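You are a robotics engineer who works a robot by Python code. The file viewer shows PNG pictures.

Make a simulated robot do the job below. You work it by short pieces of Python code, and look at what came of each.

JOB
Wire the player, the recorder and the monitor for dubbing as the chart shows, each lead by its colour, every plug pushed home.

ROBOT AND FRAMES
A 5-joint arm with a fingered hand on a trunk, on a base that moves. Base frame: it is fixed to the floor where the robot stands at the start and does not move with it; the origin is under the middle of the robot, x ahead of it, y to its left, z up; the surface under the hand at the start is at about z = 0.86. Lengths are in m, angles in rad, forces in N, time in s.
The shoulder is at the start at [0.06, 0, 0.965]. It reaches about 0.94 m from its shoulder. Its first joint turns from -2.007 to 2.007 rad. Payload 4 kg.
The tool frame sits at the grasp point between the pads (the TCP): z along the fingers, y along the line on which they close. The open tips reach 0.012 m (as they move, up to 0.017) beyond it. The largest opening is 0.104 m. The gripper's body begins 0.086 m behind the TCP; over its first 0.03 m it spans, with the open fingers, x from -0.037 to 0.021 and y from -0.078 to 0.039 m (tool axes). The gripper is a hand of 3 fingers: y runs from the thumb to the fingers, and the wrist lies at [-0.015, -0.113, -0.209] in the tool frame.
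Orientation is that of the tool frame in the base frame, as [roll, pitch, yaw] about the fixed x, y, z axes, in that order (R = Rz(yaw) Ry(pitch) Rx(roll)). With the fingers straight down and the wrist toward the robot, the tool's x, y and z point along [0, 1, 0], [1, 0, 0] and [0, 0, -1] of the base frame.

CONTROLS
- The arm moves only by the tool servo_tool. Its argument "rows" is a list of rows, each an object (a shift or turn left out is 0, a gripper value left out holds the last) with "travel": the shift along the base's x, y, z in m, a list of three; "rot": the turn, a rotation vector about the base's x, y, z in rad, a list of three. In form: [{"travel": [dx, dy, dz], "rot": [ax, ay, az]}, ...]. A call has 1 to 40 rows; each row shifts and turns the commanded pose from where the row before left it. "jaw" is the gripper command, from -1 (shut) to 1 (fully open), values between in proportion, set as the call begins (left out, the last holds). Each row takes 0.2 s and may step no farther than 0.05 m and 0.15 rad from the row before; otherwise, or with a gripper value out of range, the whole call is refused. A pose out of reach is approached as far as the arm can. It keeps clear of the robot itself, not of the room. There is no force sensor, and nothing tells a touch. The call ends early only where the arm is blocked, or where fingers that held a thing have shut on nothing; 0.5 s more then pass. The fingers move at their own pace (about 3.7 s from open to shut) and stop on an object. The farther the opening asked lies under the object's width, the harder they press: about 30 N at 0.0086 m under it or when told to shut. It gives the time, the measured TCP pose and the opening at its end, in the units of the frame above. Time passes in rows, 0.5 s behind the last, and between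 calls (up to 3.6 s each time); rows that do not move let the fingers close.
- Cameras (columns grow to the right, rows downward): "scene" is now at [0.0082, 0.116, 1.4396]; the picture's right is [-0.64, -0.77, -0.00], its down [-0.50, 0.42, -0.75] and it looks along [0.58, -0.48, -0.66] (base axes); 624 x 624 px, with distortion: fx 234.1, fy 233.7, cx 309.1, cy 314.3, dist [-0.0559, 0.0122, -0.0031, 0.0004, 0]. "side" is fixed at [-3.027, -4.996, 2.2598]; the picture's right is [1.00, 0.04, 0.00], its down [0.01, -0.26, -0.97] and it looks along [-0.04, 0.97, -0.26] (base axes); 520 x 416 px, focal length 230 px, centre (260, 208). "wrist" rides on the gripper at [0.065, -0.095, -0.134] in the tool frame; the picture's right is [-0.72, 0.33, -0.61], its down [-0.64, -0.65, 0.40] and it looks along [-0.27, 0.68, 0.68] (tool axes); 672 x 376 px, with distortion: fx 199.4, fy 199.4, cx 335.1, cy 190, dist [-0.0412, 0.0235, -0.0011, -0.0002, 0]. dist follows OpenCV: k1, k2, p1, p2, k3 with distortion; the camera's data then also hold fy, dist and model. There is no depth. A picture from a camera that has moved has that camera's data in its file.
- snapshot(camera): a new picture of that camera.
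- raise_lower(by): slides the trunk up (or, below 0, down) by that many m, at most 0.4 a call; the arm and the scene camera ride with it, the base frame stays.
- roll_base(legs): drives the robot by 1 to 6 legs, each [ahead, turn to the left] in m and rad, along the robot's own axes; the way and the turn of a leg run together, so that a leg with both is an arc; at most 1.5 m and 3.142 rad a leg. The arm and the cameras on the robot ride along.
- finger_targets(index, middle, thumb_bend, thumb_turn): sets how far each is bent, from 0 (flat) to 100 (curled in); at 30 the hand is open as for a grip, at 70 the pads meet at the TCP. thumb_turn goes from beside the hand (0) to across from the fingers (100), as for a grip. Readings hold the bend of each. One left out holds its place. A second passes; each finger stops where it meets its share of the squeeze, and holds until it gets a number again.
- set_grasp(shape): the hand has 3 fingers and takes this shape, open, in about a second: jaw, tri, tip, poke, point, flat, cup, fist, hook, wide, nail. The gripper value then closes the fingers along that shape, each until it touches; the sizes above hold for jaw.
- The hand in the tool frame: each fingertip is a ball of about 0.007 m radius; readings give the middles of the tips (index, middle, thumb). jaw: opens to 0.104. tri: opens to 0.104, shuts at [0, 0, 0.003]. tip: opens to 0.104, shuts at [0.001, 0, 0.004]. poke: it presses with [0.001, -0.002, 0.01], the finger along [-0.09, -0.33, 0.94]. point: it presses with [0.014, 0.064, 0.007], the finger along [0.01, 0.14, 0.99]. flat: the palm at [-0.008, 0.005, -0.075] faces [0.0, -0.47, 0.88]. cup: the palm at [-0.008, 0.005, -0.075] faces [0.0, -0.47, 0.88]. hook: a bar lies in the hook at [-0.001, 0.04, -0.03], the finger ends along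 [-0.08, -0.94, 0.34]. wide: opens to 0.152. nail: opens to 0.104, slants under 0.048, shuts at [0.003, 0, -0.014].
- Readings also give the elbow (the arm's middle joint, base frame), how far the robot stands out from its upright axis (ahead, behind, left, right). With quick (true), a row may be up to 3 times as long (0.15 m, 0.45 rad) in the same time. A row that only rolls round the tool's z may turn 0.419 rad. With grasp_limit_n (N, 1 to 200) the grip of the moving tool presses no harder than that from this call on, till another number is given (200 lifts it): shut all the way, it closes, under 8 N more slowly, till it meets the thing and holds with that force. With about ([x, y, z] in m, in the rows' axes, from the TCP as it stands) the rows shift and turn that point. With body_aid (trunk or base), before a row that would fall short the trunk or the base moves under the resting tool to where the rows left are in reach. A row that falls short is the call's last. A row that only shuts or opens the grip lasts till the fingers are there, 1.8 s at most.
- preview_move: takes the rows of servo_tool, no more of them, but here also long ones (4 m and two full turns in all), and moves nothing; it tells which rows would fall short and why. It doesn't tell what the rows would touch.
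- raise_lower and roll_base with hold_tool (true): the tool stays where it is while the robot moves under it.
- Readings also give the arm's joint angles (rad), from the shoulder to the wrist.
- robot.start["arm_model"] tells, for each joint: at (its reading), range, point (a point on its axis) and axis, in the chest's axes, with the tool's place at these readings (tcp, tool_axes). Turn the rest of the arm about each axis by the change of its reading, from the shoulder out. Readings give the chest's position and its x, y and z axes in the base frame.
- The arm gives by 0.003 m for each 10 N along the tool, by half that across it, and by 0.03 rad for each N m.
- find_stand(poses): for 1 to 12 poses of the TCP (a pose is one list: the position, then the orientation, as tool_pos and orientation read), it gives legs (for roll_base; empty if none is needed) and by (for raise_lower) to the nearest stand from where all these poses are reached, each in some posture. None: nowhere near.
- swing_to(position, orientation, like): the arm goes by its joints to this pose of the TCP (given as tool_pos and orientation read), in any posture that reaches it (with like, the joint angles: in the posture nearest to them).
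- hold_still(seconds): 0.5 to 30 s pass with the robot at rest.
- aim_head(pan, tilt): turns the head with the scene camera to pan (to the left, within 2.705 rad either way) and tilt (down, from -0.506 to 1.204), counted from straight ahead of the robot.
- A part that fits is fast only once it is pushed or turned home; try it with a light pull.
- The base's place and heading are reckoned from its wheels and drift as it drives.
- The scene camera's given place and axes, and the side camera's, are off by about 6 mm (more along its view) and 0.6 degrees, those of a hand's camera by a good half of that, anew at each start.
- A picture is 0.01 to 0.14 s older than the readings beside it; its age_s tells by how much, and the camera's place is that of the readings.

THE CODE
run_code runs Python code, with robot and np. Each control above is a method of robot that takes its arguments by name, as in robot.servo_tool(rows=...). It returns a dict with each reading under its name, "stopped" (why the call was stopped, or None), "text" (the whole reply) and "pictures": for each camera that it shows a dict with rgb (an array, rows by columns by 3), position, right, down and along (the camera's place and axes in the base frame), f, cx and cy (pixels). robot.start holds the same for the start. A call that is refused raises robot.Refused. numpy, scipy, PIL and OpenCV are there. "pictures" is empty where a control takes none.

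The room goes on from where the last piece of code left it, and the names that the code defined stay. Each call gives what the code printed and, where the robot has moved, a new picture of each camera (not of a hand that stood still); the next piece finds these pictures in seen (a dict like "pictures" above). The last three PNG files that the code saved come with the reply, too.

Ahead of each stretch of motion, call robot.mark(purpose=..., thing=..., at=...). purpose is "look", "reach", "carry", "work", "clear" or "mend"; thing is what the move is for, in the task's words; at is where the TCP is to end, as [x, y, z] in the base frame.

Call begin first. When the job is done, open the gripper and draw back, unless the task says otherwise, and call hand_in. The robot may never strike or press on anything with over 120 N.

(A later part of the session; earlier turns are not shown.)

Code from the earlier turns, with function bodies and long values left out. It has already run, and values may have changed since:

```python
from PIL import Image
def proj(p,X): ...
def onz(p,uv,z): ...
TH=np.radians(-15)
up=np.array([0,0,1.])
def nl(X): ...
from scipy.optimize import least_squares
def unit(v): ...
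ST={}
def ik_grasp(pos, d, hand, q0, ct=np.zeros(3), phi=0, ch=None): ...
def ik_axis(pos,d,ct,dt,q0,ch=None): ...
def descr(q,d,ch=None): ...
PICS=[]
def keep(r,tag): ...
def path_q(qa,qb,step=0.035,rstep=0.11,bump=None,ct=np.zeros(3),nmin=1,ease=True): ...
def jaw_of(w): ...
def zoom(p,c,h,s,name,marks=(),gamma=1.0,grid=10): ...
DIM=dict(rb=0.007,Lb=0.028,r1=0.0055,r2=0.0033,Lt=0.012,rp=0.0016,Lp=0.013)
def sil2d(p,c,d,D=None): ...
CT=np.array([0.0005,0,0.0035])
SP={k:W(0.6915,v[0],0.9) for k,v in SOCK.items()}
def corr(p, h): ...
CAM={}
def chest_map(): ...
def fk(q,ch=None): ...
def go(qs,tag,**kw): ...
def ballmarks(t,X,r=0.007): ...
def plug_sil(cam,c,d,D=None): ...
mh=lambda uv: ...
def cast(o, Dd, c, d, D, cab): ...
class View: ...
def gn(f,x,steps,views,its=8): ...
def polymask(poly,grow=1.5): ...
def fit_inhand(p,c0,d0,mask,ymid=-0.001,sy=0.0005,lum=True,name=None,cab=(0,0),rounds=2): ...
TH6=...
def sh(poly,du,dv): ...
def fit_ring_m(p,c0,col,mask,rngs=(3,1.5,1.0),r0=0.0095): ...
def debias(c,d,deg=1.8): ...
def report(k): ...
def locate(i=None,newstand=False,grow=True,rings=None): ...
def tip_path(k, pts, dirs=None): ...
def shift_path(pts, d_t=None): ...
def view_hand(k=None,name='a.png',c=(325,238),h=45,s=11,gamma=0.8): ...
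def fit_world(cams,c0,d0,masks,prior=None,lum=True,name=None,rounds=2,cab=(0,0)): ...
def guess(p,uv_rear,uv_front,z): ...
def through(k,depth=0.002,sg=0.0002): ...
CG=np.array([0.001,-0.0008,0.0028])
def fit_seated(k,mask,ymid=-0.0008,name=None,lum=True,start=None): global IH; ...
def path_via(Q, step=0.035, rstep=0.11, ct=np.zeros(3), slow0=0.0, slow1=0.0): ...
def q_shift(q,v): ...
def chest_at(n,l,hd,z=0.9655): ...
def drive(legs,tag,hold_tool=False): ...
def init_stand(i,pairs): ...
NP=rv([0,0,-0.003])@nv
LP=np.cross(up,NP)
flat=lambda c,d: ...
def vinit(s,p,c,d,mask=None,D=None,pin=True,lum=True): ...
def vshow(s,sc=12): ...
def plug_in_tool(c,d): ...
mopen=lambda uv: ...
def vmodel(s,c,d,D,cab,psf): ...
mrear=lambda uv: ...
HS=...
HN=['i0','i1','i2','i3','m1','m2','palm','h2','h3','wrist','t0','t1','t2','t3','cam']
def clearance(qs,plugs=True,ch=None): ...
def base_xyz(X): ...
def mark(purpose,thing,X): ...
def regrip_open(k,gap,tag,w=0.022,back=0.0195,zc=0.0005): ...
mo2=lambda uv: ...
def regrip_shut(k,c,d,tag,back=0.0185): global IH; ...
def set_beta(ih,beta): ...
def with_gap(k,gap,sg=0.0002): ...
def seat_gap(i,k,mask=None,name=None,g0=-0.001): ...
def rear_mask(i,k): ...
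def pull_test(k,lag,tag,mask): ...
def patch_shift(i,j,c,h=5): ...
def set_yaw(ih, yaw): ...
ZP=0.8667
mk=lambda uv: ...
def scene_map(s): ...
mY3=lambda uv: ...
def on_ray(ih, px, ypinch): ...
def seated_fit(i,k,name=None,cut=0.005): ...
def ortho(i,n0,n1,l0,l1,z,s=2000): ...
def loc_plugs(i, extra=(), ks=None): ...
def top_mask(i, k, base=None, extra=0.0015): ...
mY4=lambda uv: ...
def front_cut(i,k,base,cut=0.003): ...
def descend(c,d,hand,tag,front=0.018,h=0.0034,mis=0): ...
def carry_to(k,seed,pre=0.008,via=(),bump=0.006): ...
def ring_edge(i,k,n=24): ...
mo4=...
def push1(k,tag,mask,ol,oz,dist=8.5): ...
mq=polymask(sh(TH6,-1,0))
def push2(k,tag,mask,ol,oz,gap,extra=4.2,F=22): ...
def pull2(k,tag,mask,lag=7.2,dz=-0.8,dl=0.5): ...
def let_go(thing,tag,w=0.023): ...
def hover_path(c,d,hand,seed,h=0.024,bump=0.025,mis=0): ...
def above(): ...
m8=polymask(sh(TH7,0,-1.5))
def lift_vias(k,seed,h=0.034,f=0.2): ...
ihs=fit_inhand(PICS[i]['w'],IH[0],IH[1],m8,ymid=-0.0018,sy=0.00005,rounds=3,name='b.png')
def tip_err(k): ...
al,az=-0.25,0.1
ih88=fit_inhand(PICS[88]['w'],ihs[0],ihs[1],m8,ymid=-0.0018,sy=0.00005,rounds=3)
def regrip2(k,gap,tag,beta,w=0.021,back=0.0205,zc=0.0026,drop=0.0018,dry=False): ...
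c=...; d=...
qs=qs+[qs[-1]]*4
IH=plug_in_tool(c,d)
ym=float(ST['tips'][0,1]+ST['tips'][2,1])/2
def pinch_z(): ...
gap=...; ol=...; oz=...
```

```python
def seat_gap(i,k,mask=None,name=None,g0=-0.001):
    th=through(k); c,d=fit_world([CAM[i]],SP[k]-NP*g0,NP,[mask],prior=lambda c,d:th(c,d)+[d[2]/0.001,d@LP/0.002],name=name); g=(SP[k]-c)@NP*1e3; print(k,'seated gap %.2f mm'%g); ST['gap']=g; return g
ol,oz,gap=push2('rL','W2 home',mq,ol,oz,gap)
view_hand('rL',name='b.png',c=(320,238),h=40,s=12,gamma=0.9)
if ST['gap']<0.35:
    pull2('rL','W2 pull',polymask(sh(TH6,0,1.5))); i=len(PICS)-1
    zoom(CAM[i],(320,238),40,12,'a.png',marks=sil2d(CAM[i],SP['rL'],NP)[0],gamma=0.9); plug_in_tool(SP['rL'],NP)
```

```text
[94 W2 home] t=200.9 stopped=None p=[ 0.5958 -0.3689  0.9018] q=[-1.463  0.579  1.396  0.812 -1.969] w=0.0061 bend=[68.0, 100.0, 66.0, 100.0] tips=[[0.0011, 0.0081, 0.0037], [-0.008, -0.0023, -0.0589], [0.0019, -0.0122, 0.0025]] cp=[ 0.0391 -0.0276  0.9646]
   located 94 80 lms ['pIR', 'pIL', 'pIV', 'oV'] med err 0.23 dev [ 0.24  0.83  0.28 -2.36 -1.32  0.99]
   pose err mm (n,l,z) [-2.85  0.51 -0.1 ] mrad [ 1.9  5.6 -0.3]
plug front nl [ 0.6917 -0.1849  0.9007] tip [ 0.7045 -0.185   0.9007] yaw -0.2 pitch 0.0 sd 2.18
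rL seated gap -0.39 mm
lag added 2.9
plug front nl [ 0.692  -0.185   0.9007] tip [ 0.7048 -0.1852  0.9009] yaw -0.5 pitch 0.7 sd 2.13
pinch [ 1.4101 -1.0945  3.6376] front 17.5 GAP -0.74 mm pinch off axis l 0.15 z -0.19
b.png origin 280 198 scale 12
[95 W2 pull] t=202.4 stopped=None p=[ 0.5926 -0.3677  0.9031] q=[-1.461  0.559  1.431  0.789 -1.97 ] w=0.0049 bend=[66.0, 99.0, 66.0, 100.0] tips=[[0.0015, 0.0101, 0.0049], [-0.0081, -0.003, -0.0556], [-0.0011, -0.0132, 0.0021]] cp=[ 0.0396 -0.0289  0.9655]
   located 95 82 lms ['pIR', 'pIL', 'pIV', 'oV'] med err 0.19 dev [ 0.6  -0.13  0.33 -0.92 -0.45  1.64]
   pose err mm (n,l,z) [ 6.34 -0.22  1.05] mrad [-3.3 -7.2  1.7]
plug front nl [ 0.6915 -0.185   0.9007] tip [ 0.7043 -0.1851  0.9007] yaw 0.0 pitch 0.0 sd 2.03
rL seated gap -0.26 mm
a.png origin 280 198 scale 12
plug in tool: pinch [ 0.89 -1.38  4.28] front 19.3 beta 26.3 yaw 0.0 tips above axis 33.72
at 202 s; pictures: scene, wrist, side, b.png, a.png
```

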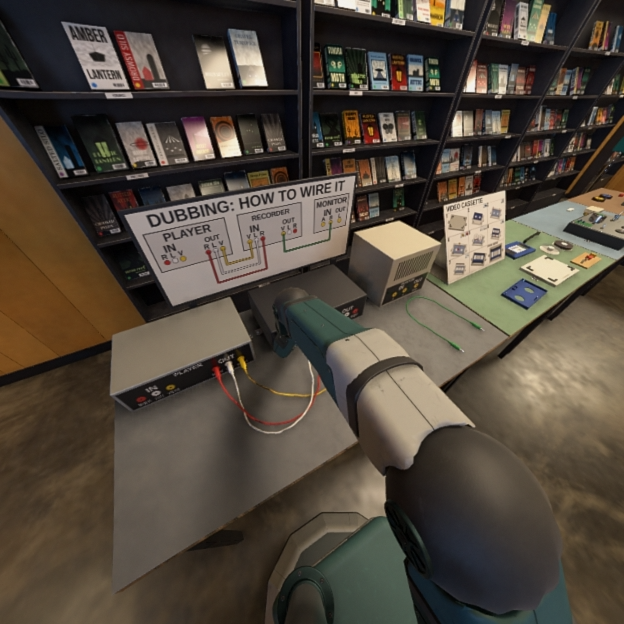

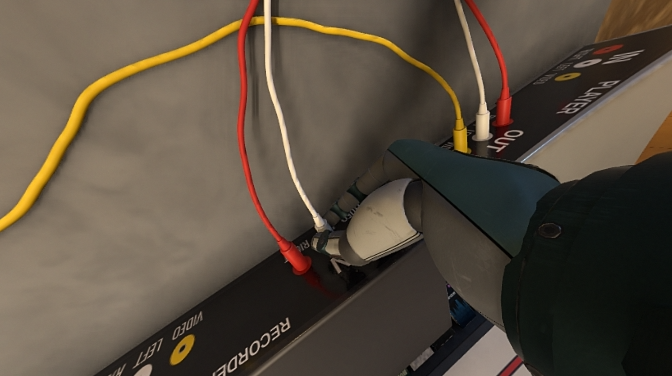

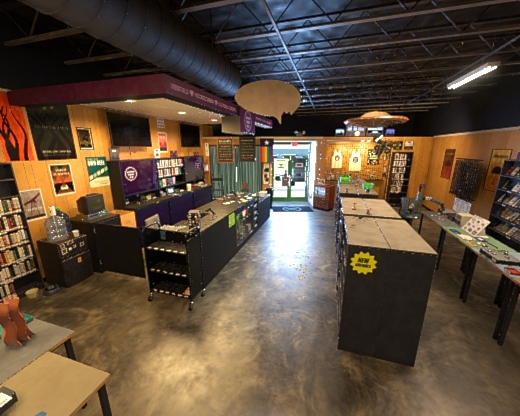

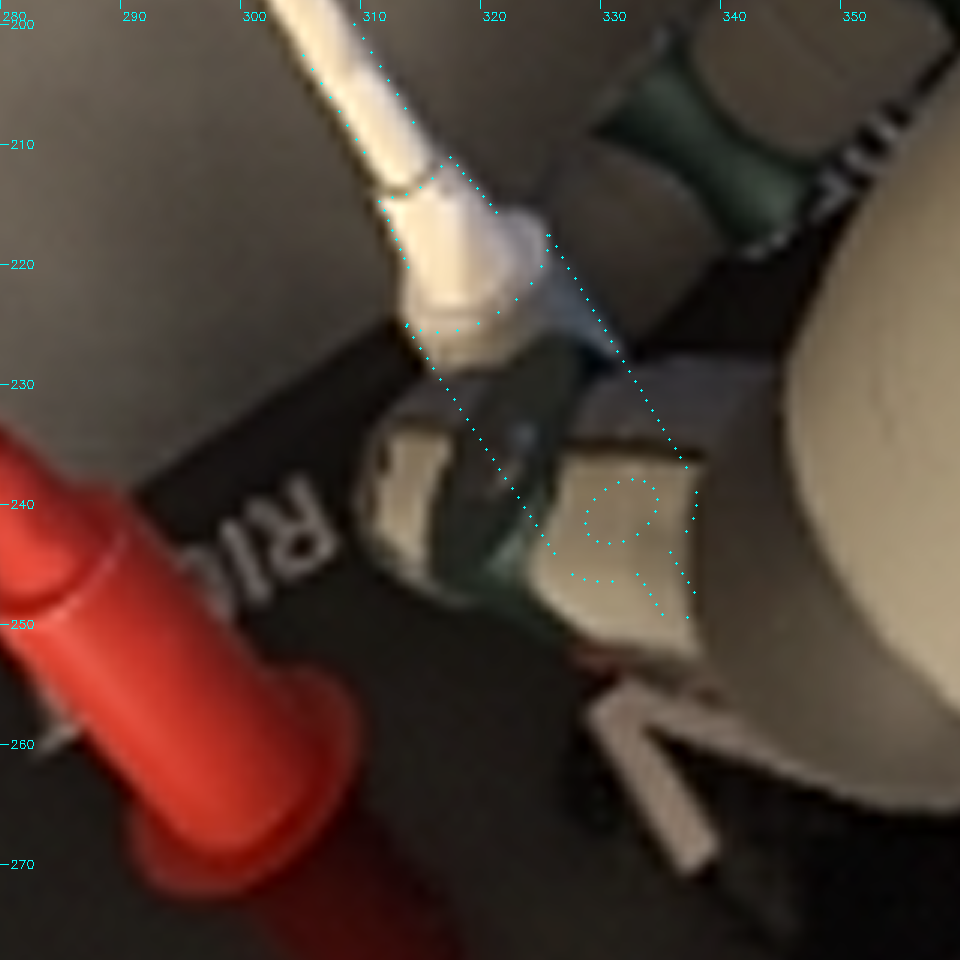

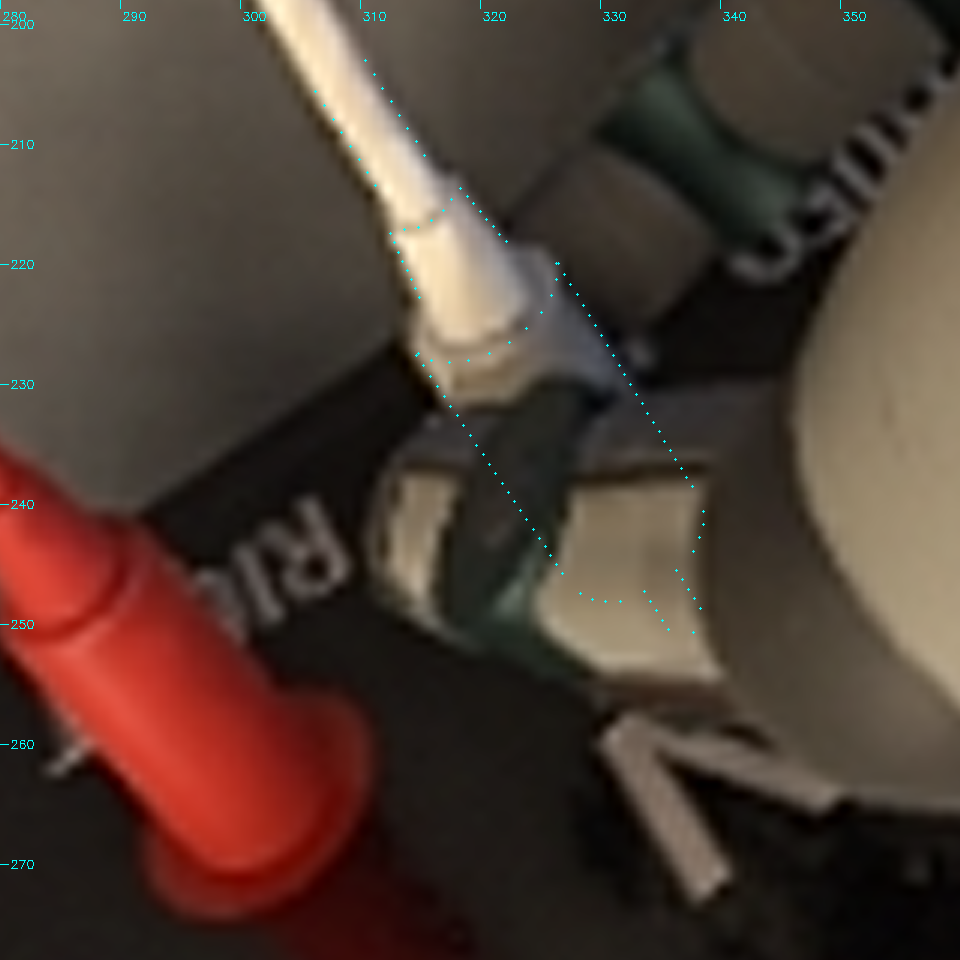

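```python
cY2,dY2=guess(CAM[73],(362,277),(368,285),ZP); print(nl(cY2),dY2)
ims=[zoom(CAM[j],proj(CAM[j],cY2-dY2*0.014)[0],20,10,None,marks=sil2d(CAM[j],cY2,dY2)[0][::3]) for j in (73,84,86)]
cY2,dY2=fit_world([CAM[73],CAM[84],CAM[86]],cY2,dY2,[None]*3,prior=flat,rounds=4)
ims2=[zoom(CAM[j],proj(CAM[j],cY2-dY2*0.014)[0],20,10,None,marks=sil2d(CAM[j],cY2,dY2)[0][::3]) for j in (73,74,86)]
Image.fromarray(np.vstack([np.hstack(ims),np.hstack(ims2)])).save('a.png')
s=scene_map(PICS[95]['s']); zoom(s,(445,325),55,9,'b.png',marks=proj(s,[SP['mA'],SP['mB'],SP['mO']]))
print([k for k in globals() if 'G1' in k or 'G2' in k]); print(HN); print(HS)
```

```text
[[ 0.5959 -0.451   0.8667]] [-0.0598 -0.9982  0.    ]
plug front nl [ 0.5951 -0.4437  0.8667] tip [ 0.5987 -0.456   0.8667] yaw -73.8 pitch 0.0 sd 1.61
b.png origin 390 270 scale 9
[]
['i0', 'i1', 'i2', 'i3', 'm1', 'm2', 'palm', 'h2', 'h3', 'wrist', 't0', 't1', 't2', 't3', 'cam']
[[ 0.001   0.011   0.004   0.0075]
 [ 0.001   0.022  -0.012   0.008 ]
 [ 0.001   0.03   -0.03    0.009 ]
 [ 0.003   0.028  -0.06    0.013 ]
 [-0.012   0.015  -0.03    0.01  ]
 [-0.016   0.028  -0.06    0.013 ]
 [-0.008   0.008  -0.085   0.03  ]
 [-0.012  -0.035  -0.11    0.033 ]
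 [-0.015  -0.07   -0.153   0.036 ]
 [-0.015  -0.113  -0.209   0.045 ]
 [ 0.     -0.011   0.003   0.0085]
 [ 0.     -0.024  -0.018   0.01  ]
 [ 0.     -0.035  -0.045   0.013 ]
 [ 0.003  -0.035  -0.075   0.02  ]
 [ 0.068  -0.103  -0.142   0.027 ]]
at 202 s; pictures: a.png, b.png
```

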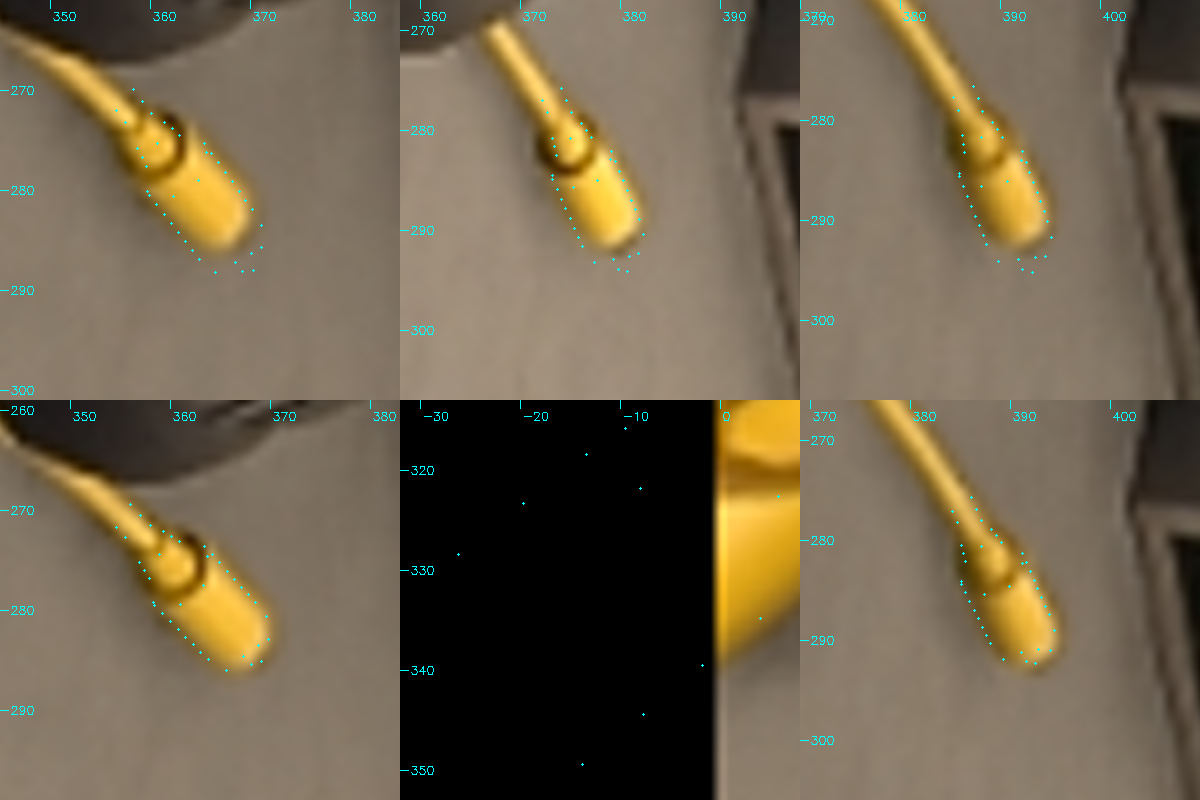

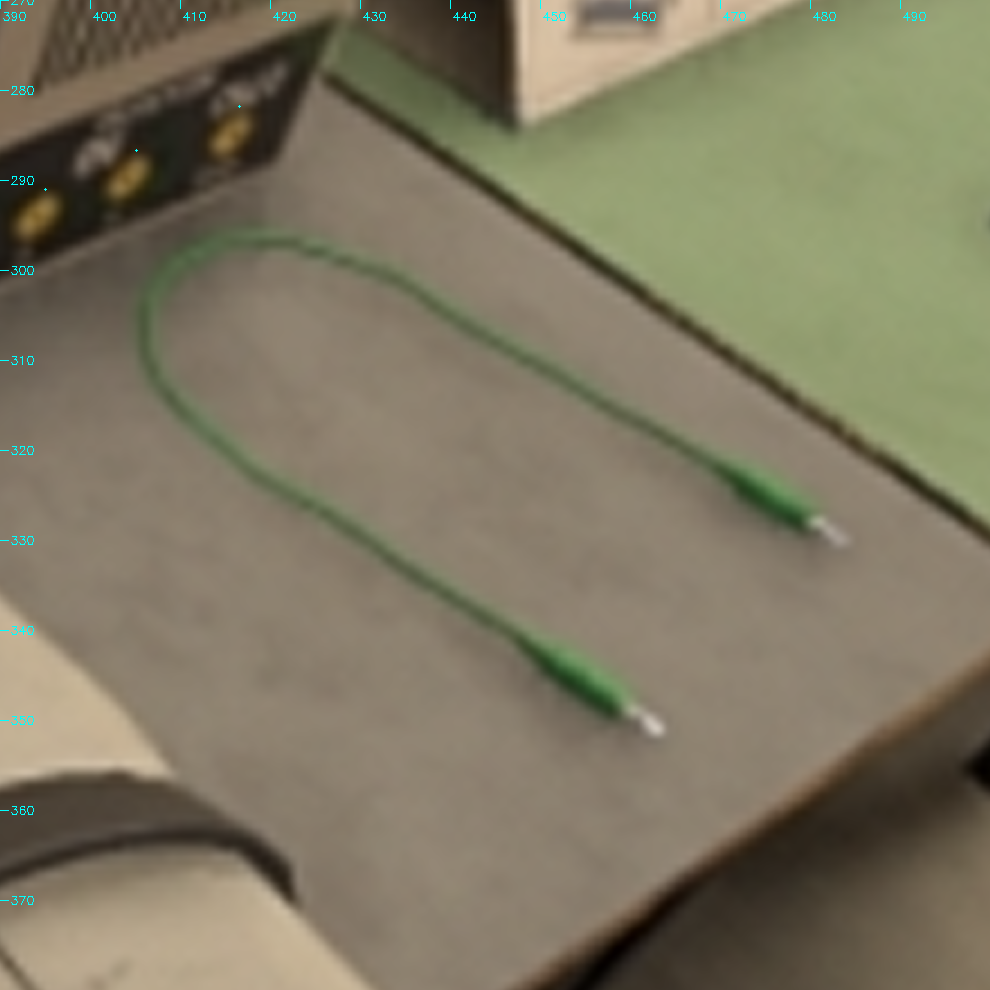

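```python
def scene_cal(i,pairs):
    s=scene_map(PICS[i]['s']); X=np.array([SP[k] if isinstance(k,str) else k for k,u in pairs]); U=np.array([u for k,u in pairs])
    r=least_squares(lambda x:np.r_[(proj(corr(s,x),X)-U).ravel()/0.3,x[:3]/0.006,x[3:]/0.012],np.zeros(6),x_scale=1e-3); print('scene corr',np.round(r.x*1e3,1),np.round(r.fun[:-6]*0.3,1)); return corr(s,r.x),r.x
s86=scene_map(PICS[86]['s'])
def blob(p,uv,h=4):
    u0,v0=int(round(uv[0])),int(round(uv[1])); im=p['rgb'][v0-h:v0+h+1,u0-h:u0+h+1].astype(float); w=np.maximum(im[...,0]-im[...,2]-25,0); g=np.mgrid[-h:h+1,-h:h+1]
    return np.array([u0+(w*g[1]).sum()/w.sum(),v0+(w*g[0]).sum()/w.sum()])
prs=[(k,blob(s86,blob(s86,proj(s86,SP[k])[0]+[-1,3],5))) for k in ('mA','mB','mO','oV','rV','pIV')]
sc,SCX=scene_cal(86,prs)
def plug_from_px(cam,rear,tip):
    a,b=onz(cam,[rear,tip],ZP); d=unit(b-a); print('len',np.linalg.norm(b-a)); c=(a+b)/2+d*(0.0254-0.0128); return c,d
cG1,dG1=plug_from_px(sc,(447.5,341.2),(463.6,351.3)); cG2,dG2=plug_from_px(sc,(469.6,321.9),(484.1,330.3))
cG1,dG1=fit_world([sc],cG1,dG1,[None],prior=flat,rounds=2); cG2,dG2=fit_world([sc],cG2,dG2,[None],prior=flat,rounds=2)
def check_stand(ch,verbose=False):
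    out=[]
    for nm,c,d,hand,sg,k,si in (('Y2',cY2,dY2,-1,[-1.3,0.3,1.9,0.2,-0.6],'rV',[-1.7,0.6,1.4,0.8,-1.4]),('G1',cG1,dG1,1,[-0.9,1.0,1.0,1.7,-2.4],'mB',[-1.1,0.6,1.4,0.8,1.4]),('G2',cG2,dG2,1,[-0.9,1.2,0.7,1.7,-2.4],'oV',[-1.6,0.6,1.4,0.8,1.9])):
        pos=c-d*0.018; pos[2]=ZP+0.003
        qg,e=ik_grasp(pos,d,hand,np.array(sg),ct=CT,ch=ch); p,R=fk(qg,ch); ih=((c-p)@R,d@R)
        qi,e2=ik_axis(SP[k]+NP*0.004,NP,ih[0]+ih[1]*DIM['Lp'],ih[1],np.array(si),ch)
        if verbose: print(nm,'%.0e'%e,descr(qg,d,ch)); print('   ins %.0e'%e2,descr(qi,NP,ch)); clearance([qi],ch=ch)
        out.append('%s b%.0f q4 %.2f q6 %.2f %s%s'%(nm,np.degrees(np.arcsin(ih[1][2])),qg[2],qg[3],'' if e<1e-4 else 'XG','' if e2<1e-4 else 'XI'))
    return out
for n_ in (0.06,0.10,0.14,0.18):
    for l_ in (-0.33,-0.36,-0.39):
        for z_ in (1.06,1.16):
            print(n_,l_,z_,check_stand(chest_at(n_,l_+0.06,-90,z_)))
```

```text
scene corr [ 0.1 -1.3  2.2  8.5  4.6 -7.3] [-0.  -0.   0.   0.1  0.1 -0.1 -0.1  0.   0.  -0.1  0.   0. ]
len 0.051991552285107635
len 0.04937489043569522
plug front nl [ 0.4261 -0.6051  0.8667] tip [ 0.4135 -0.6073  0.8667] yaw -170.1 pitch -0.0 sd 1.58
plug front nl [ 0.4441 -0.7419  0.8667] tip [ 0.4314 -0.7436  0.8667] yaw -172.3 pitch -0.0 sd 1.48
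0.06 -0.33 1.06 ['Y2 b21 q4 2.10 q6 -0.15 ', 'G1 b47 q4 0.91 q6 2.01 XG', 'G2 b28 q4 0.53 q6 2.01 XG']
0.06 -0.33 1.16 ['Y2 b21 q4 2.07 q6 -0.37 ', 'G1 b49 q4 0.67 q6 2.01 XG', 'G2 b28 q4 0.29 q6 2.01 XG']
0.06 -0.36 1.06 ['Y2 b18 q4 2.10 q6 -0.12 XI', 'G1 b51 q4 0.97 q6 2.01 XG', 'G2 b31 q4 0.61 q6 2.01 XG']
0.06 -0.36 1.16 ['Y2 b18 q4 2.07 q6 -0.35 XI', 'G1 b54 q4 0.73 q6 2.01 XG', 'G2 b32 q4 0.36 q6 2.01 XG']
0.06 -0.39 1.06 ['Y2 b16 q4 2.10 q6 -0.10 XI', 'G1 b55 q4 1.03 q6 2.01 XG', 'G2 b35 q4 0.68 q6 2.01 XG']
0.06 -0.39 1.16 ['Y2 b16 q4 2.07 q6 -0.32 XI', 'G1 b58 q4 0.79 q6 2.01 XG', 'G2 b37 q4 0.44 q6 2.01 XG']
0.1 -0.33 1.06 ['Y2 b22 q4 2.24 q6 -0.22 ', 'G1 b51 q4 1.02 q6 2.01 XG', 'G2 b29 q4 0.62 q6 2.01 XG']
0.1 -0.33 1.16 ['Y2 b22 q4 2.21 q6 -0.47 ', 'G1 b54 q4 0.78 q6 2.01 XG', 'G2 b30 q4 0.37 q6 2.01 XG']
0.1 -0.36 1.06 ['Y2 b19 q4 2.24 q6 -0.18 XI', 'G1 b56 q4 1.08 q6 2.01 XG', 'G2 b34 q4 0.70 q6 2.01 XG']
0.1 -0.36 1.16 ['Y2 b19 q4 2.21 q6 -0.44 XI', 'G1 b59 q4 0.84 q6 2.01 XG', 'G2 b35 q4 0.45 q6 2.01 XG']
0.1 -0.39 1.06 ['Y2 b16 q4 2.24 q6 -0.16 XI', 'G1 b61 q4 1.14 q6 2.01 XG', 'G2 b38 q4 0.78 q6 2.01 XG']
0.1 -0.39 1.16 ['Y2 b16 q4 2.21 q6 -0.41 XI', 'G1 b64 q4 0.90 q6 2.01 XG', 'G2 b40 q4 0.53 q6 2.01 XG']
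0.14 -0.33 1.06 ['Y2 b23 q4 2.38 q6 -0.28 XI', 'G1 b47 q4 1.26 q6 1.86 ', 'G2 b30 q4 0.70 q6 2.01 XG']
0.14 -0.33 1.16 ['Y2 b23 q4 2.34 q6 -0.56 XI', 'G1 b47 q4 1.15 q6 1.75 ', 'G2 b32 q4 0.44 q6 2.01 XG']
0.14 -0.36 1.06 ['Y2 b19 q4 2.38 q6 -0.25 XI', 'G1 b56 q4 1.26 q6 1.92 ', 'G2 b35 q4 0.80 q6 2.00 ']
0.14 -0.36 1.16 ['Y2 b19 q4 2.34 q6 -0.53 XI', 'G1 b56 q4 1.13 q6 1.83 ', 'G2 b35 q4 0.68 q6 1.91 ']
0.14 -0.39 1.06 ['Y2 b16 q4 2.37 q6 -0.22 XI', 'G1 b66 q4 1.25 q6 2.01 XG', 'G2 b39 q4 0.92 q6 1.97 ']
0.14 -0.39 1.16 ['Y2 b16 q4 2.34 q6 -0.50 XI', 'G1 b71 q4 1.01 q6 2.01 XG', 'G2 b39 q4 0.80 q6 1.88 ']
0.18 -0.33 1.06 ['Y2 b24 q4 2.51 q6 -0.35 XI', 'G1 b40 q4 1.49 q6 1.69 ', 'G2 b27 q4 0.96 q6 1.87 ']
0.18 -0.33 1.16 ['Y2 b24 q4 2.47 q6 -0.67 XI', 'G1 b40 q4 1.42 q6 1.55 ', 'G2 b27 q4 0.88 q6 1.76 ']
0.18 -0.36 1.06 ['Y2 b20 q4 2.51 q6 -0.30 XI', 'G1 b47 q4 1.51 q6 1.73 ', 'G2 b30 q4 1.09 q6 1.82 ']
0.18 -0.36 1.16 ['Y2 b20 q4 2.47 q6 -0.63 XI', 'G1 b47 q4 1.42 q6 1.60 ', 'G2 b30 q4 1.02 q6 1.70 ']
0.18 -0.39 1.06 ['Y2 b17 q4 2.50 q6 -0.27 XI', 'G1 b58 q4 1.50 q6 1.81 ', 'G2 b34 q4 1.19 q6 1.80 ']
0.18 -0.39 1.16 ['Y2 b17 q4 2.47 q6 -0.59 XI', 'G1 b58 q4 1.38 q6 1.70 ', 'G2 b34 q4 1.12 q6 1.67 ']
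at 202 s; pictures: none, as the robot has not moved
```

```python
def chest_for(n_,l_,hd,z_): return chest_at(n_-0.06*np.cos(np.radians(hd)),l_-0.06*np.sin(np.radians(hd)),hd,z_)
for n_ in (0.16,0.18,0.195,0.21):
    for l_ in (-0.25,-0.27,-0.29,-0.31):
        for z_ in (0.965,1.03,1.12):
            print(n_,l_,z_,check_stand(chest_for(n_,l_,-45,z_)))
sd=robot.snapshot(camera='side')['pictures']['side']; zoom(sd,(420,225),50,10,'a.png',gamma=0.6)
zoom(PICS[86]['w'],(130,280),(130,96),5,'b.png',gamma=0.5);
```

```text
0.16 -0.25 0.965 ['Y2 b34 q4 2.39 q6 -0.14 ', 'G1 b30 q4 1.18 q6 1.93 ', 'G2 b18 q4 0.69 q6 2.01 XG']
0.16 -0.25 1.03 ['Y2 b34 q4 2.43 q6 -0.36 ', 'G1 b30 q4 1.22 q6 1.81 ', 'G2 b19 q4 0.57 q6 2.01 XG']
0.16 -0.25 1.12 ['Y2 b34 q4 2.41 q6 -0.64 ', 'G1 b30 q4 1.19 q6 1.68 ', 'G2 b20 q4 0.36 q6 2.01 XG']
0.16 -0.27 0.965 ['Y2 b31 q4 2.39 q6 -0.10 ', 'G1 b33 q4 1.25 q6 1.92 ', 'G2 b19 q4 0.74 q6 2.01 XG']
0.16 -0.27 1.03 ['Y2 b31 q4 2.43 q6 -0.32 ', 'G1 b33 q4 1.27 q6 1.80 ', 'G2 b21 q4 0.63 q6 2.01 XG']
0.16 -0.27 1.12 ['Y2 b31 q4 2.42 q6 -0.60 ', 'G1 b33 q4 1.24 q6 1.67 ', 'G2 b23 q4 0.42 q6 2.01 XG']
0.16 -0.29 0.965 ['Y2 b28 q4 2.39 q6 -0.06 ', 'G1 b36 q4 1.30 q6 1.92 ', 'G2 b22 q4 0.80 q6 2.01 XG']
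0.16 -0.29 1.03 ['Y2 b28 q4 2.43 q6 -0.28 ', 'G1 b36 q4 1.32 q6 1.80 ', 'G2 b24 q4 0.69 q6 2.01 XG']
0.16 -0.29 1.12 ['Y2 b28 q4 2.42 q6 -0.56 ', 'G1 b36 q4 1.29 q6 1.66 ', 'G2 b25 q4 0.47 q6 2.01 XG']
0.16 -0.31 0.965 ['Y2 b26 q4 2.39 q6 -0.02 ', 'G1 b39 q4 1.35 q6 1.92 ', 'G2 b24 q4 0.86 q6 2.01 XG']
0.16 -0.31 1.03 ['Y2 b26 q4 2.43 q6 -0.24 ', 'G1 b39 q4 1.36 q6 1.80 ', 'G2 b27 q4 0.75 q6 2.01 XG']
0.16 -0.31 1.12 ['Y2 b26 q4 2.43 q6 -0.53 ', 'G1 b39 q4 1.32 q6 1.67 ', 'G2 b28 q4 0.63 q6 1.95 ']
0.18 -0.25 0.965 ['Y2 b35 q4 2.46 q6 -0.17 ', 'G1 b28 q4 1.28 q6 1.87 ', 'G2 b17 q4 0.72 q6 2.01 XG']
0.18 -0.25 1.03 ['Y2 b35 q4 2.50 q6 -0.40 ', 'G1 b28 q4 1.32 q6 1.75 ', 'G2 b19 q4 0.61 q6 2.01 XG']
0.18 -0.25 1.12 ['Y2 b35 q4 2.48 q6 -0.70 ', 'G1 b28 q4 1.29 q6 1.61 ', 'G2 b20 q4 0.39 q6 2.01 XG']
0.18 -0.27 0.965 ['Y2 b32 q4 2.46 q6 -0.12 ', 'G1 b30 q4 1.35 q6 1.86 ', 'G2 b19 q4 0.78 q6 2.01 XG']
0.18 -0.27 1.03 ['Y2 b32 q4 2.50 q6 -0.35 ', 'G1 b30 q4 1.37 q6 1.74 ', 'G2 b21 q4 0.66 q6 2.01 XG']
0.18 -0.27 1.12 ['Y2 b32 q4 2.48 q6 -0.65 ', 'G1 b30 q4 1.35 q6 1.60 ', 'G2 b23 q4 0.45 q6 2.01 XG']
0.18 -0.29 0.965 ['Y2 b29 q4 2.45 q6 -0.08 ', 'G1 b33 q4 1.40 q6 1.85 ', 'G2 b21 q4 0.84 q6 2.01 XG']
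0.18 -0.29 1.03 ['Y2 b29 q4 2.50 q6 -0.31 ', 'G1 b33 q4 1.42 q6 1.73 ', 'G2 b24 q4 0.72 q6 2.01 XG']
0.18 -0.29 1.12 ['Y2 b29 q4 2.49 q6 -0.61 ', 'G1 b33 q4 1.40 q6 1.59 ', 'G2 b24 q4 0.67 q6 1.91 ']
0.18 -0.31 0.965 ['Y2 b26 q4 2.45 q6 -0.04 ', 'G1 b36 q4 1.45 q6 1.85 ', 'G2 b24 q4 0.89 q6 2.01 XG']
0.18 -0.31 1.03 ['Y2 b26 q4 2.50 q6 -0.27 ', 'G1 b36 q4 1.47 q6 1.73 ', 'G2 b25 q4 0.84 q6 1.96 ']
0.18 -0.31 1.12 ['Y2 b26 q4 2.49 q6 -0.58 ', 'G1 b36 q4 1.43 q6 1.59 ', 'G2 b25 q4 0.82 q6 1.84 ']
0.195 -0.25 0.965 ['Y2 b36 q4 2.51 q6 -0.19 ', 'G1 b26 q4 1.35 q6 1.83 ', 'G2 b17 q4 0.74 q6 2.01 XG']
0.195 -0.25 1.03 ['Y2 b36 q4 2.55 q6 -0.44 ', 'G1 b26 q4 1.38 q6 1.71 ', 'G2 b19 q4 0.63 q6 2.01 XG']
0.195 -0.25 1.12 ['Y2 b36 q4 2.52 q6 -0.75 ', 'G1 b26 q4 1.37 q6 1.56 ', 'G2 b20 q4 0.41 q6 2.01 XG']
0.195 -0.27 0.965 ['Y2 b33 q4 2.50 q6 -0.14 ', 'G1 b28 q4 1.41 q6 1.82 ', 'G2 b19 q4 0.80 q6 2.01 XG']
0.195 -0.27 1.03 ['Y2 b33 q4 2.55 q6 -0.38 ', 'G1 b28 q4 1.44 q6 1.69 ', 'G2 b21 q4 0.69 q6 2.01 XG']
0.195 -0.27 1.12 ['Y2 b33 q4 2.53 q6 -0.70 ', 'G1 b28 q4 1.42 q6 1.55 ', 'G2 b21 q4 0.62 q6 1.91 ']
0.195 -0.29 0.965 ['Y2 b30 q4 2.50 q6 -0.09 ', 'G1 b31 q4 1.47 q6 1.81 ', 'G2 b21 q4 0.86 q6 2.01 XG']
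0.195 -0.29 1.03 ['Y2 b30 q4 2.55 q6 -0.33 ', 'G1 b31 q4 1.49 q6 1.68 ', 'G2 b22 q4 0.81 q6 1.96 ']
0.195 -0.29 1.12 ['Y2 b30 q4 2.54 q6 -0.66 ', 'G1 b31 q4 1.47 q6 1.54 ', 'G2 b22 q4 0.79 q6 1.84 ']
0.195 -0.31 0.965 ['Y2 b27 q4 2.50 q6 -0.05 ', 'G1 b34 q4 1.51 q6 1.81 ', 'G2 b23 q4 0.92 q6 2.01 XG']
0.195 -0.31 1.03 ['Y2 b27 q4 2.55 q6 -0.29 ', 'G1 b34 q4 1.54 q6 1.68 ', 'G2 b24 q4 0.94 q6 1.91 ']
0.195 -0.31 1.12 ['Y2 b27 q4 2.54 q6 -0.62 ', 'G1 b34 q4 1.51 q6 1.53 ', 'G2 b24 q4 0.92 q6 1.78 ']
0.21 -0.25 0.965 ['Y2 b37 q4 2.56 q6 -0.21 ', 'G1 b24 q4 1.41 q6 1.80 ', 'G2 b16 q4 0.77 q6 2.01 XG']
0.21 -0.25 1.03 ['Y2 b35 q4 2.57 q6 -0.42 XG', 'G1 b24 q4 1.45 q6 1.67 ', 'G2 b18 q4 0.65 q6 2.01 XG']
0.21 -0.25 1.12 ['Y2 b36 q4 2.57 q6 -0.79 XG', 'G1 b24 q4 1.43 q6 1.52 ', 'G2 b19 q4 0.54 q6 1.94 ']
0.21 -0.27 0.965 ['Y2 b33 q4 2.55 q6 -0.15 ', 'G1 b26 q4 1.47 q6 1.78 ', 'G2 b18 q4 0.83 q6 2.01 XG']
0.21 -0.27 1.03 ['Y2 b32 q4 2.57 q6 -0.36 XG', 'G1 b26 q4 1.51 q6 1.65 ', 'G2 b20 q4 0.76 q6 1.97 ']
0.21 -0.27 1.12 ['Y2 b33 q4 2.57 q6 -0.73 XG', 'G1 b26 q4 1.49 q6 1.50 ', 'G2 b20 q4 0.75 q6 1.84 ']
0.21 -0.29 0.965 ['Y2 b30 q4 2.55 q6 -0.10 ', 'G1 b29 q4 1.53 q6 1.77 ', 'G2 b21 q4 0.89 q6 2.01 XG']
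0.21 -0.29 1.03 ['Y2 b29 q4 2.57 q6 -0.31 XG', 'G1 b29 q4 1.56 q6 1.64 ', 'G2 b21 q4 0.91 q6 1.91 ']
0.21 -0.29 1.12 ['Y2 b30 q4 2.57 q6 -0.67 XG', 'G1 b29 q4 1.54 q6 1.49 ', 'G2 b21 q4 0.89 q6 1.78 ']
0.21 -0.31 0.965 ['Y2 b27 q4 2.54 q6 -0.06 ', 'G1 b31 q4 1.58 q6 1.77 ', 'G2 b22 q4 0.97 q6 1.98 ']
0.21 -0.31 1.03 ['Y2 b26 q4 2.57 q6 -0.27 XG', 'G1 b31 q4 1.60 q6 1.64 ', 'G2 b22 q4 1.02 q6 1.86 ']
0.21 -0.31 1.12 ['Y2 b27 q4 2.57 q6 -0.62 XG', 'G1 b31 q4 1.58 q6 1.48 ', 'G2 b22 q4 1.01 q6 1.73 ']
a.png origin 370 175 scale 10
b.png origin 0 184 scale 5
at 202 s; pictures: a.png, b.png
```

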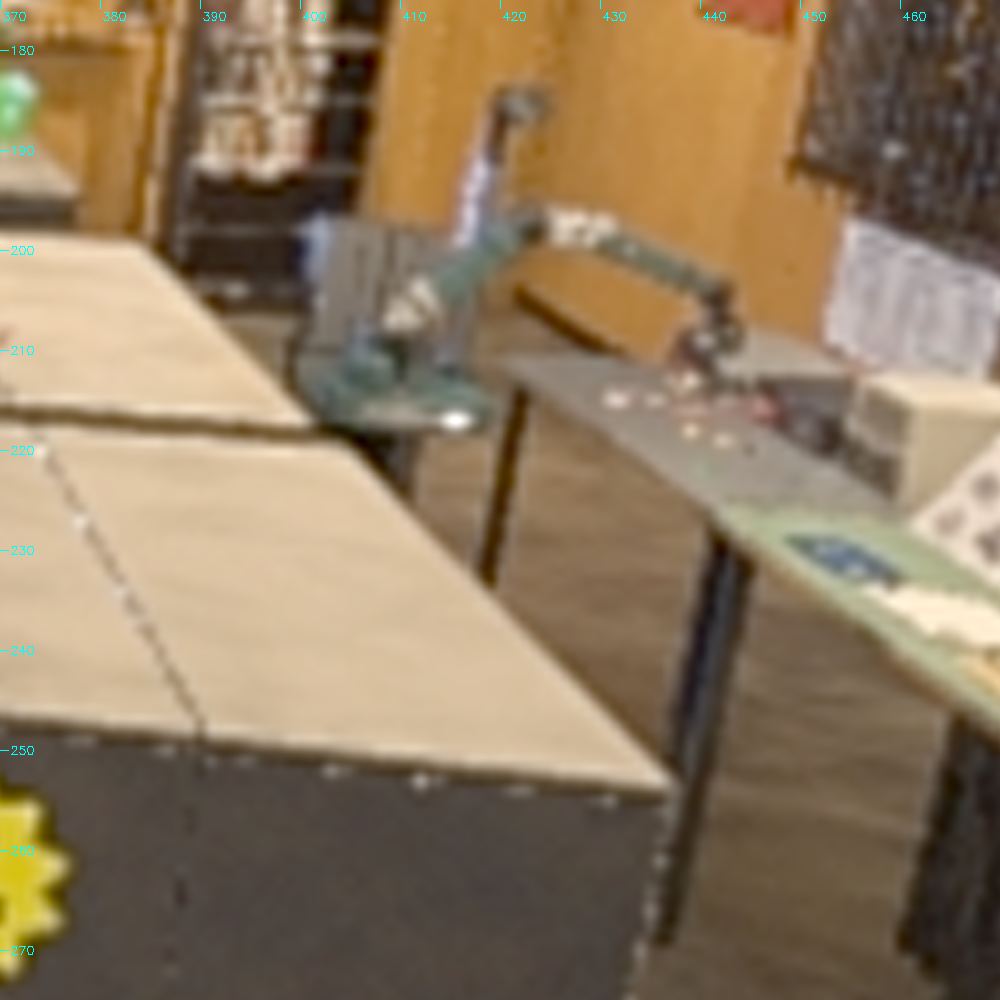

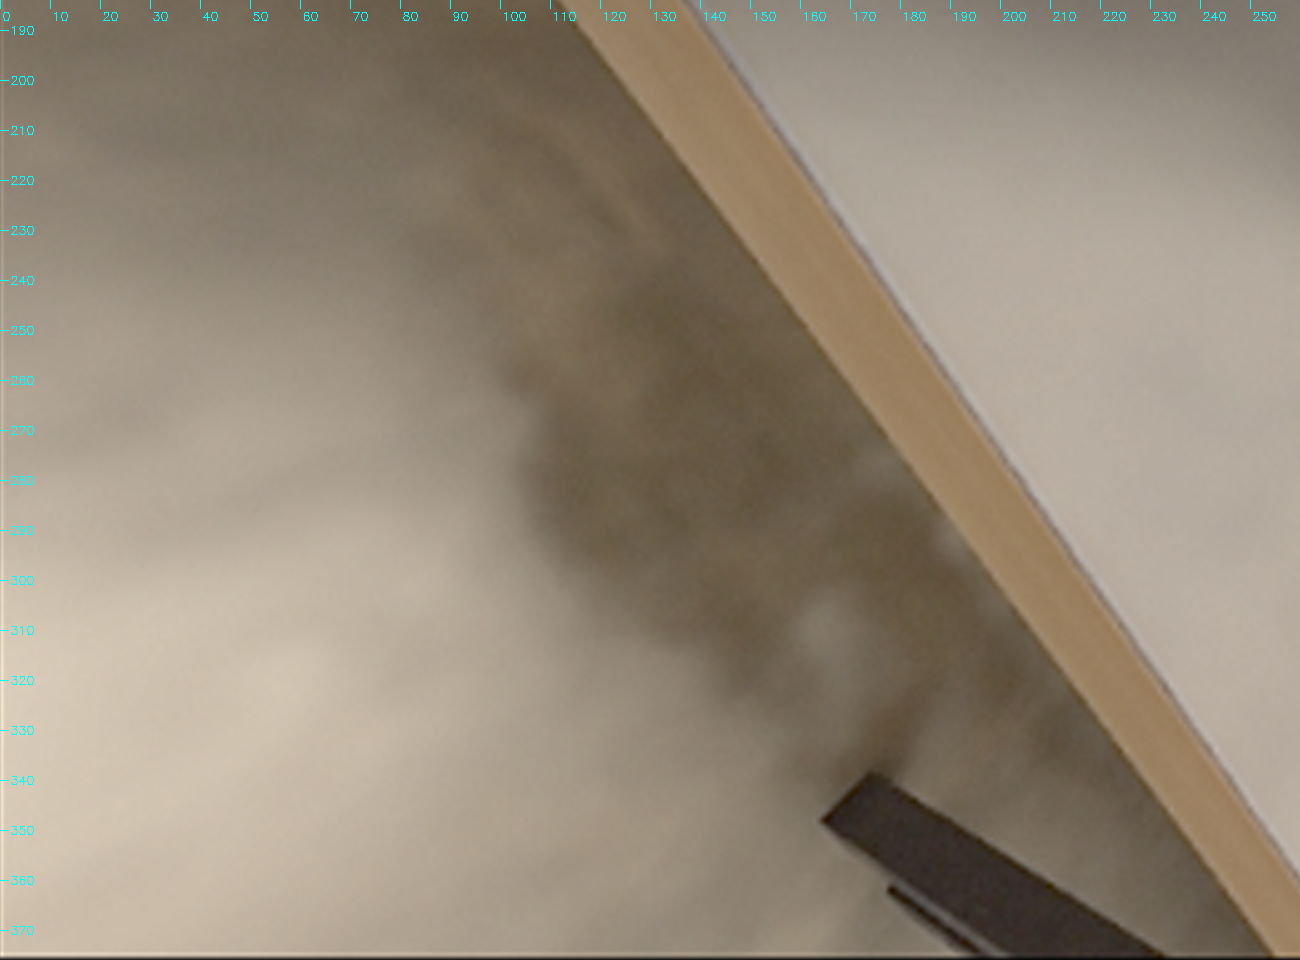

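```python
c_,R_=chest_map(); cn,cl,cz=nl(c_)[0]; hd0=np.degrees(np.arctan2(R_[1,0],R_[0,0])-TH); print(cn,cl,cz,hd0)
for z_ in (0.88,0.92): print('plate corner in chest frame',(onz(sc,[(380,517),(440,570),(470,620)],z_)-c_)@R_)
def arc_end(s,t):
    h=np.radians(hd0); ch_=s*np.sinc(t/2/np.pi); n_=cn+ch_*np.cos(h+t/2); l_=cl+ch_*np.sin(h+t/2); return n_,l_,h+t
def shoulder(s,t): n_,l_,h=arc_end(s,t); return np.array([n_+0.06*np.cos(h),l_+0.06*np.sin(h)])
leg=least_squares(lambda x:shoulder(*x)-[0.192,-0.30],[0.27,0.8]).x; print(leg,arc_end(*leg))
n_,l_,h_=arc_end(*leg); chN=chest_at(n_,l_,np.degrees(h_),1.14); print(check_stand(chN,True))
for dn,dl in((0.012,0),(-0.012,0),(0,0.012),(0,-0.012)): print(check_stand(chest_at(n_+dn,l_+dl,np.degrees(h_),1.14)))
print('table leg foot',nl(onz(CAM[86],[(164,348),(175,338)],0.0)))
```

```text
0.0422858326874879 -0.01816433853708461 0.9655 -89.59722801274509
plate corner in chest frame [[ 0.1109  0.2016 -0.0854]
 [ 0.1501  0.0978 -0.0854]
 [ 0.1464  0.0421 -0.0855]]
plate corner in chest frame [[ 0.1016  0.205  -0.0454]
 [ 0.138   0.1087 -0.0454]
 [ 0.1346  0.0571 -0.0455]]
[0.2705 0.8136] (np.float64(0.14810445574049264), np.float64(-0.25909546242914255), np.float64(-0.7501415076441125))
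Y2 5e-13 q=[-0.474  0.53   2.514 -0.69  -0.722] beta=28.0 phi=0.0 cam=[ 0.4653 -0.3358  0.9607]
   ins 4e-09 q=[-1.13   0.526  2.08   0.119 -1.466] beta=28.0 phi=31.2 cam=[ 0.5429 -0.1832  1.0304]
clear mm: {'player': (43, 'm2', 0), 'rec': (18, 't0', 0), 'table': (35, 'i1', 0), 'rL': (13, 't0', 0), 'rR': (46, 't0', 0)} rows 0
G1 5e-10 q=[ 0.03   0.999  1.46   1.516 -2.327] beta=32.6 phi=0.0 cam=[ 0.4795 -0.6923  1.0203]
   ins 5e-15 q=[-0.076  0.633  1.988 -0.063  1.178] beta=32.6 phi=19.4 cam=[ 0.6437 -0.5849  1.0771]
clear mm: {'mon': (18, 'i0', 0), 'table': (40, 'i1', 0)} rows 0
G2 1e-12 q=[ 0.203  1.275  0.819  1.798 -2.517] beta=23.5 phi=0.0 cam=[ 0.4701 -0.8343  1.0215]
   ins 1e-11 q=[-0.602  0.474  2.215  0.125  1.674] beta=23.5 phi=36.5 cam=[ 0.6684 -0.348   1.0817]
clear mm: {'rec': (19, 'i0', 0), 'table': (33, 'i1', 0)} rows 0
['Y2 b28 q4 2.51 q6 -0.69 ', 'G1 b33 q4 1.46 q6 1.52 ', 'G2 b23 q4 0.82 q6 1.80 ']
['Y2 b29 q4 2.55 q6 -0.73 ', 'G1 b31 q4 1.52 q6 1.47 ', 'G2 b22 q4 0.90 q6 1.75 ']
['Y2 b28 q4 2.48 q6 -0.66 ', 'G1 b34 q4 1.40 q6 1.56 ', 'G2 b25 q4 0.72 q6 1.85 ']
['Y2 b30 q4 2.51 q6 -0.71 ', 'G1 b31 q4 1.44 q6 1.52 ', 'G2 b23 q4 0.73 q6 1.84 ']
['Y2 b26 q4 2.52 q6 -0.67 ', 'G1 b35 q4 1.48 q6 1.52 ', 'G2 b24 q4 0.89 q6 1.77 ']
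table leg foot [[ 0.4116 -0.7496  0.    ]
 [ 0.4474 -0.7519  0.    ]]
at 202 s; pictures: none, as the robot has not moved
```

```python
r=let_go('white lead','W2 clear'); i=len(PICS)-1; seat_gap(i,'rL',rear_mask(i,'rL'),g0=0)
zoom(CAM[i],(305,235),50,10,'b.png',gamma=0.8)
pos=cY2-dY2*0.018; pos[2]=ZP+0.006
mark('reach','yellow lead',pos)
r=robot.raise_lower(by=0.175); keep(r,'raise'); locate()
r=drive([(leg[0],leg[1])],'drive3')
print(r['text'])
```

```text
clear mm: {'player': (53, 'palm', 1), 'rec': (10, 't0', 0), 'table': (27, 'i1', 0), 'rL': (-5, 't0', 0), 'rR': (14, 't0', 0)} rows 4
[96 W2 clear] t=204.8 stopped=None p=[ 0.5774 -0.3443  0.927 ] q=[-1.487  0.464  1.513  0.798 -1.969] w=0.0230 bend=[60.0, 93.0, 62.0, 100.0] tips=[[-0.0004, 0.0191, 0.0035], [-0.0097, -0.0043, -0.0478], [0.0001, -0.0192, 0.0026]] cp=[ 0.0393 -0.0288  0.9654]
   located 96 69 lms ['pIR', 'pIL', 'pIV', 'oV'] med err 0.38 dev [ 0.65 -0.19 -0.31 -1.68 -1.53  1.32]
   pose err mm (n,l,z) [-0.95 -0.02 -0.99] mrad [-0.9 -3.8 -0.1]
plug front nl [ 0.6915 -0.1851  0.9007] tip [ 0.7043 -0.1851  0.9007] yaw 0.1 pitch 0.0 sd 2.44
rL seated gap -0.21 mm
b.png origin 255 185 scale 10
[97 raise] t=207.5 stopped=None p=[ 0.5781 -0.345   1.1008] q=[-1.487  0.468  1.508  0.803 -1.969] w=0.0230 bend=[60.0, 93.0, 62.0, 100.0] tips=[[-0.0004, 0.0191, 0.0035], [-0.0097, -0.0043, -0.0478], [0.0001, -0.0192, 0.0026]] cp=[ 0.0405 -0.0286  1.1394]
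   located 97 70 lms ['pIR', 'pIL', 'pIV', 'rV', 'oV', 'oL', 'oR', 'mA'] med err 0.24 dev [-0.16 -0.22  0.67 -1.3  -2.02  2.16]
[98 drive3] t=210.3 stopped=None p=[ 0.6661 -0.1109  1.0998] q=[-1.487  0.468  1.508  0.803 -1.969] w=0.0230 bend=[60.0, 93.0, 62.0, 100.0] tips=[[-0.0004, 0.0191, 0.0035], [-0.0097, -0.0043, -0.0478], [0.0001, -0.0192, 0.0026]] cp=[ 0.0708 -0.2958  1.1399]
[0.0691, -0.2962, -1.024] None
   located 98 8 lms ['pIV', 'rV'] med err 0.77 dev [ -0.09  -0.08   0.18   1.11  -1.22   0.22   3.64   0.82 -10.88]
chest nl [ 0.1504 -0.2643  1.1399] heading rel -42.53
time: 210.3
tool_pos: [0.6661, -0.1109, 1.0998]
orientation: [-2.352, 0.333, -2.261]
gripper_width: 0.023
shape: tip
bend: [60.0, 93.0, 62.0, 100.0]
fingertips: [[-0.0004, 0.0191, 0.0035], [-0.0097, -0.0043, -0.0478], [0.0001, -0.0192, 0.0026]]
joint angles: [-1.487, 0.468, 0.0, 1.508, 0.0, 0.803, -1.969]
elbow: [0.2691, -0.2628, 1.4275]
trunk travel left (down, up): [-0.653, 0.337]
robot x, y, heading: [0.0691, -0.2962, -1.024]
stands out: [0.286, 0.286, 0.62, 0.326]
chest position: [0.0708, -0.2958, 1.1399]
chest axes: [[0.517, -0.856, -0.0003], [0.856, 0.517, -0.0003], [0.0004, -0.0001, 1.0]]
head pan, tilt: [1.049, 0.798]
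at 210 s; pictures: scene, wrist, side, b.png
```

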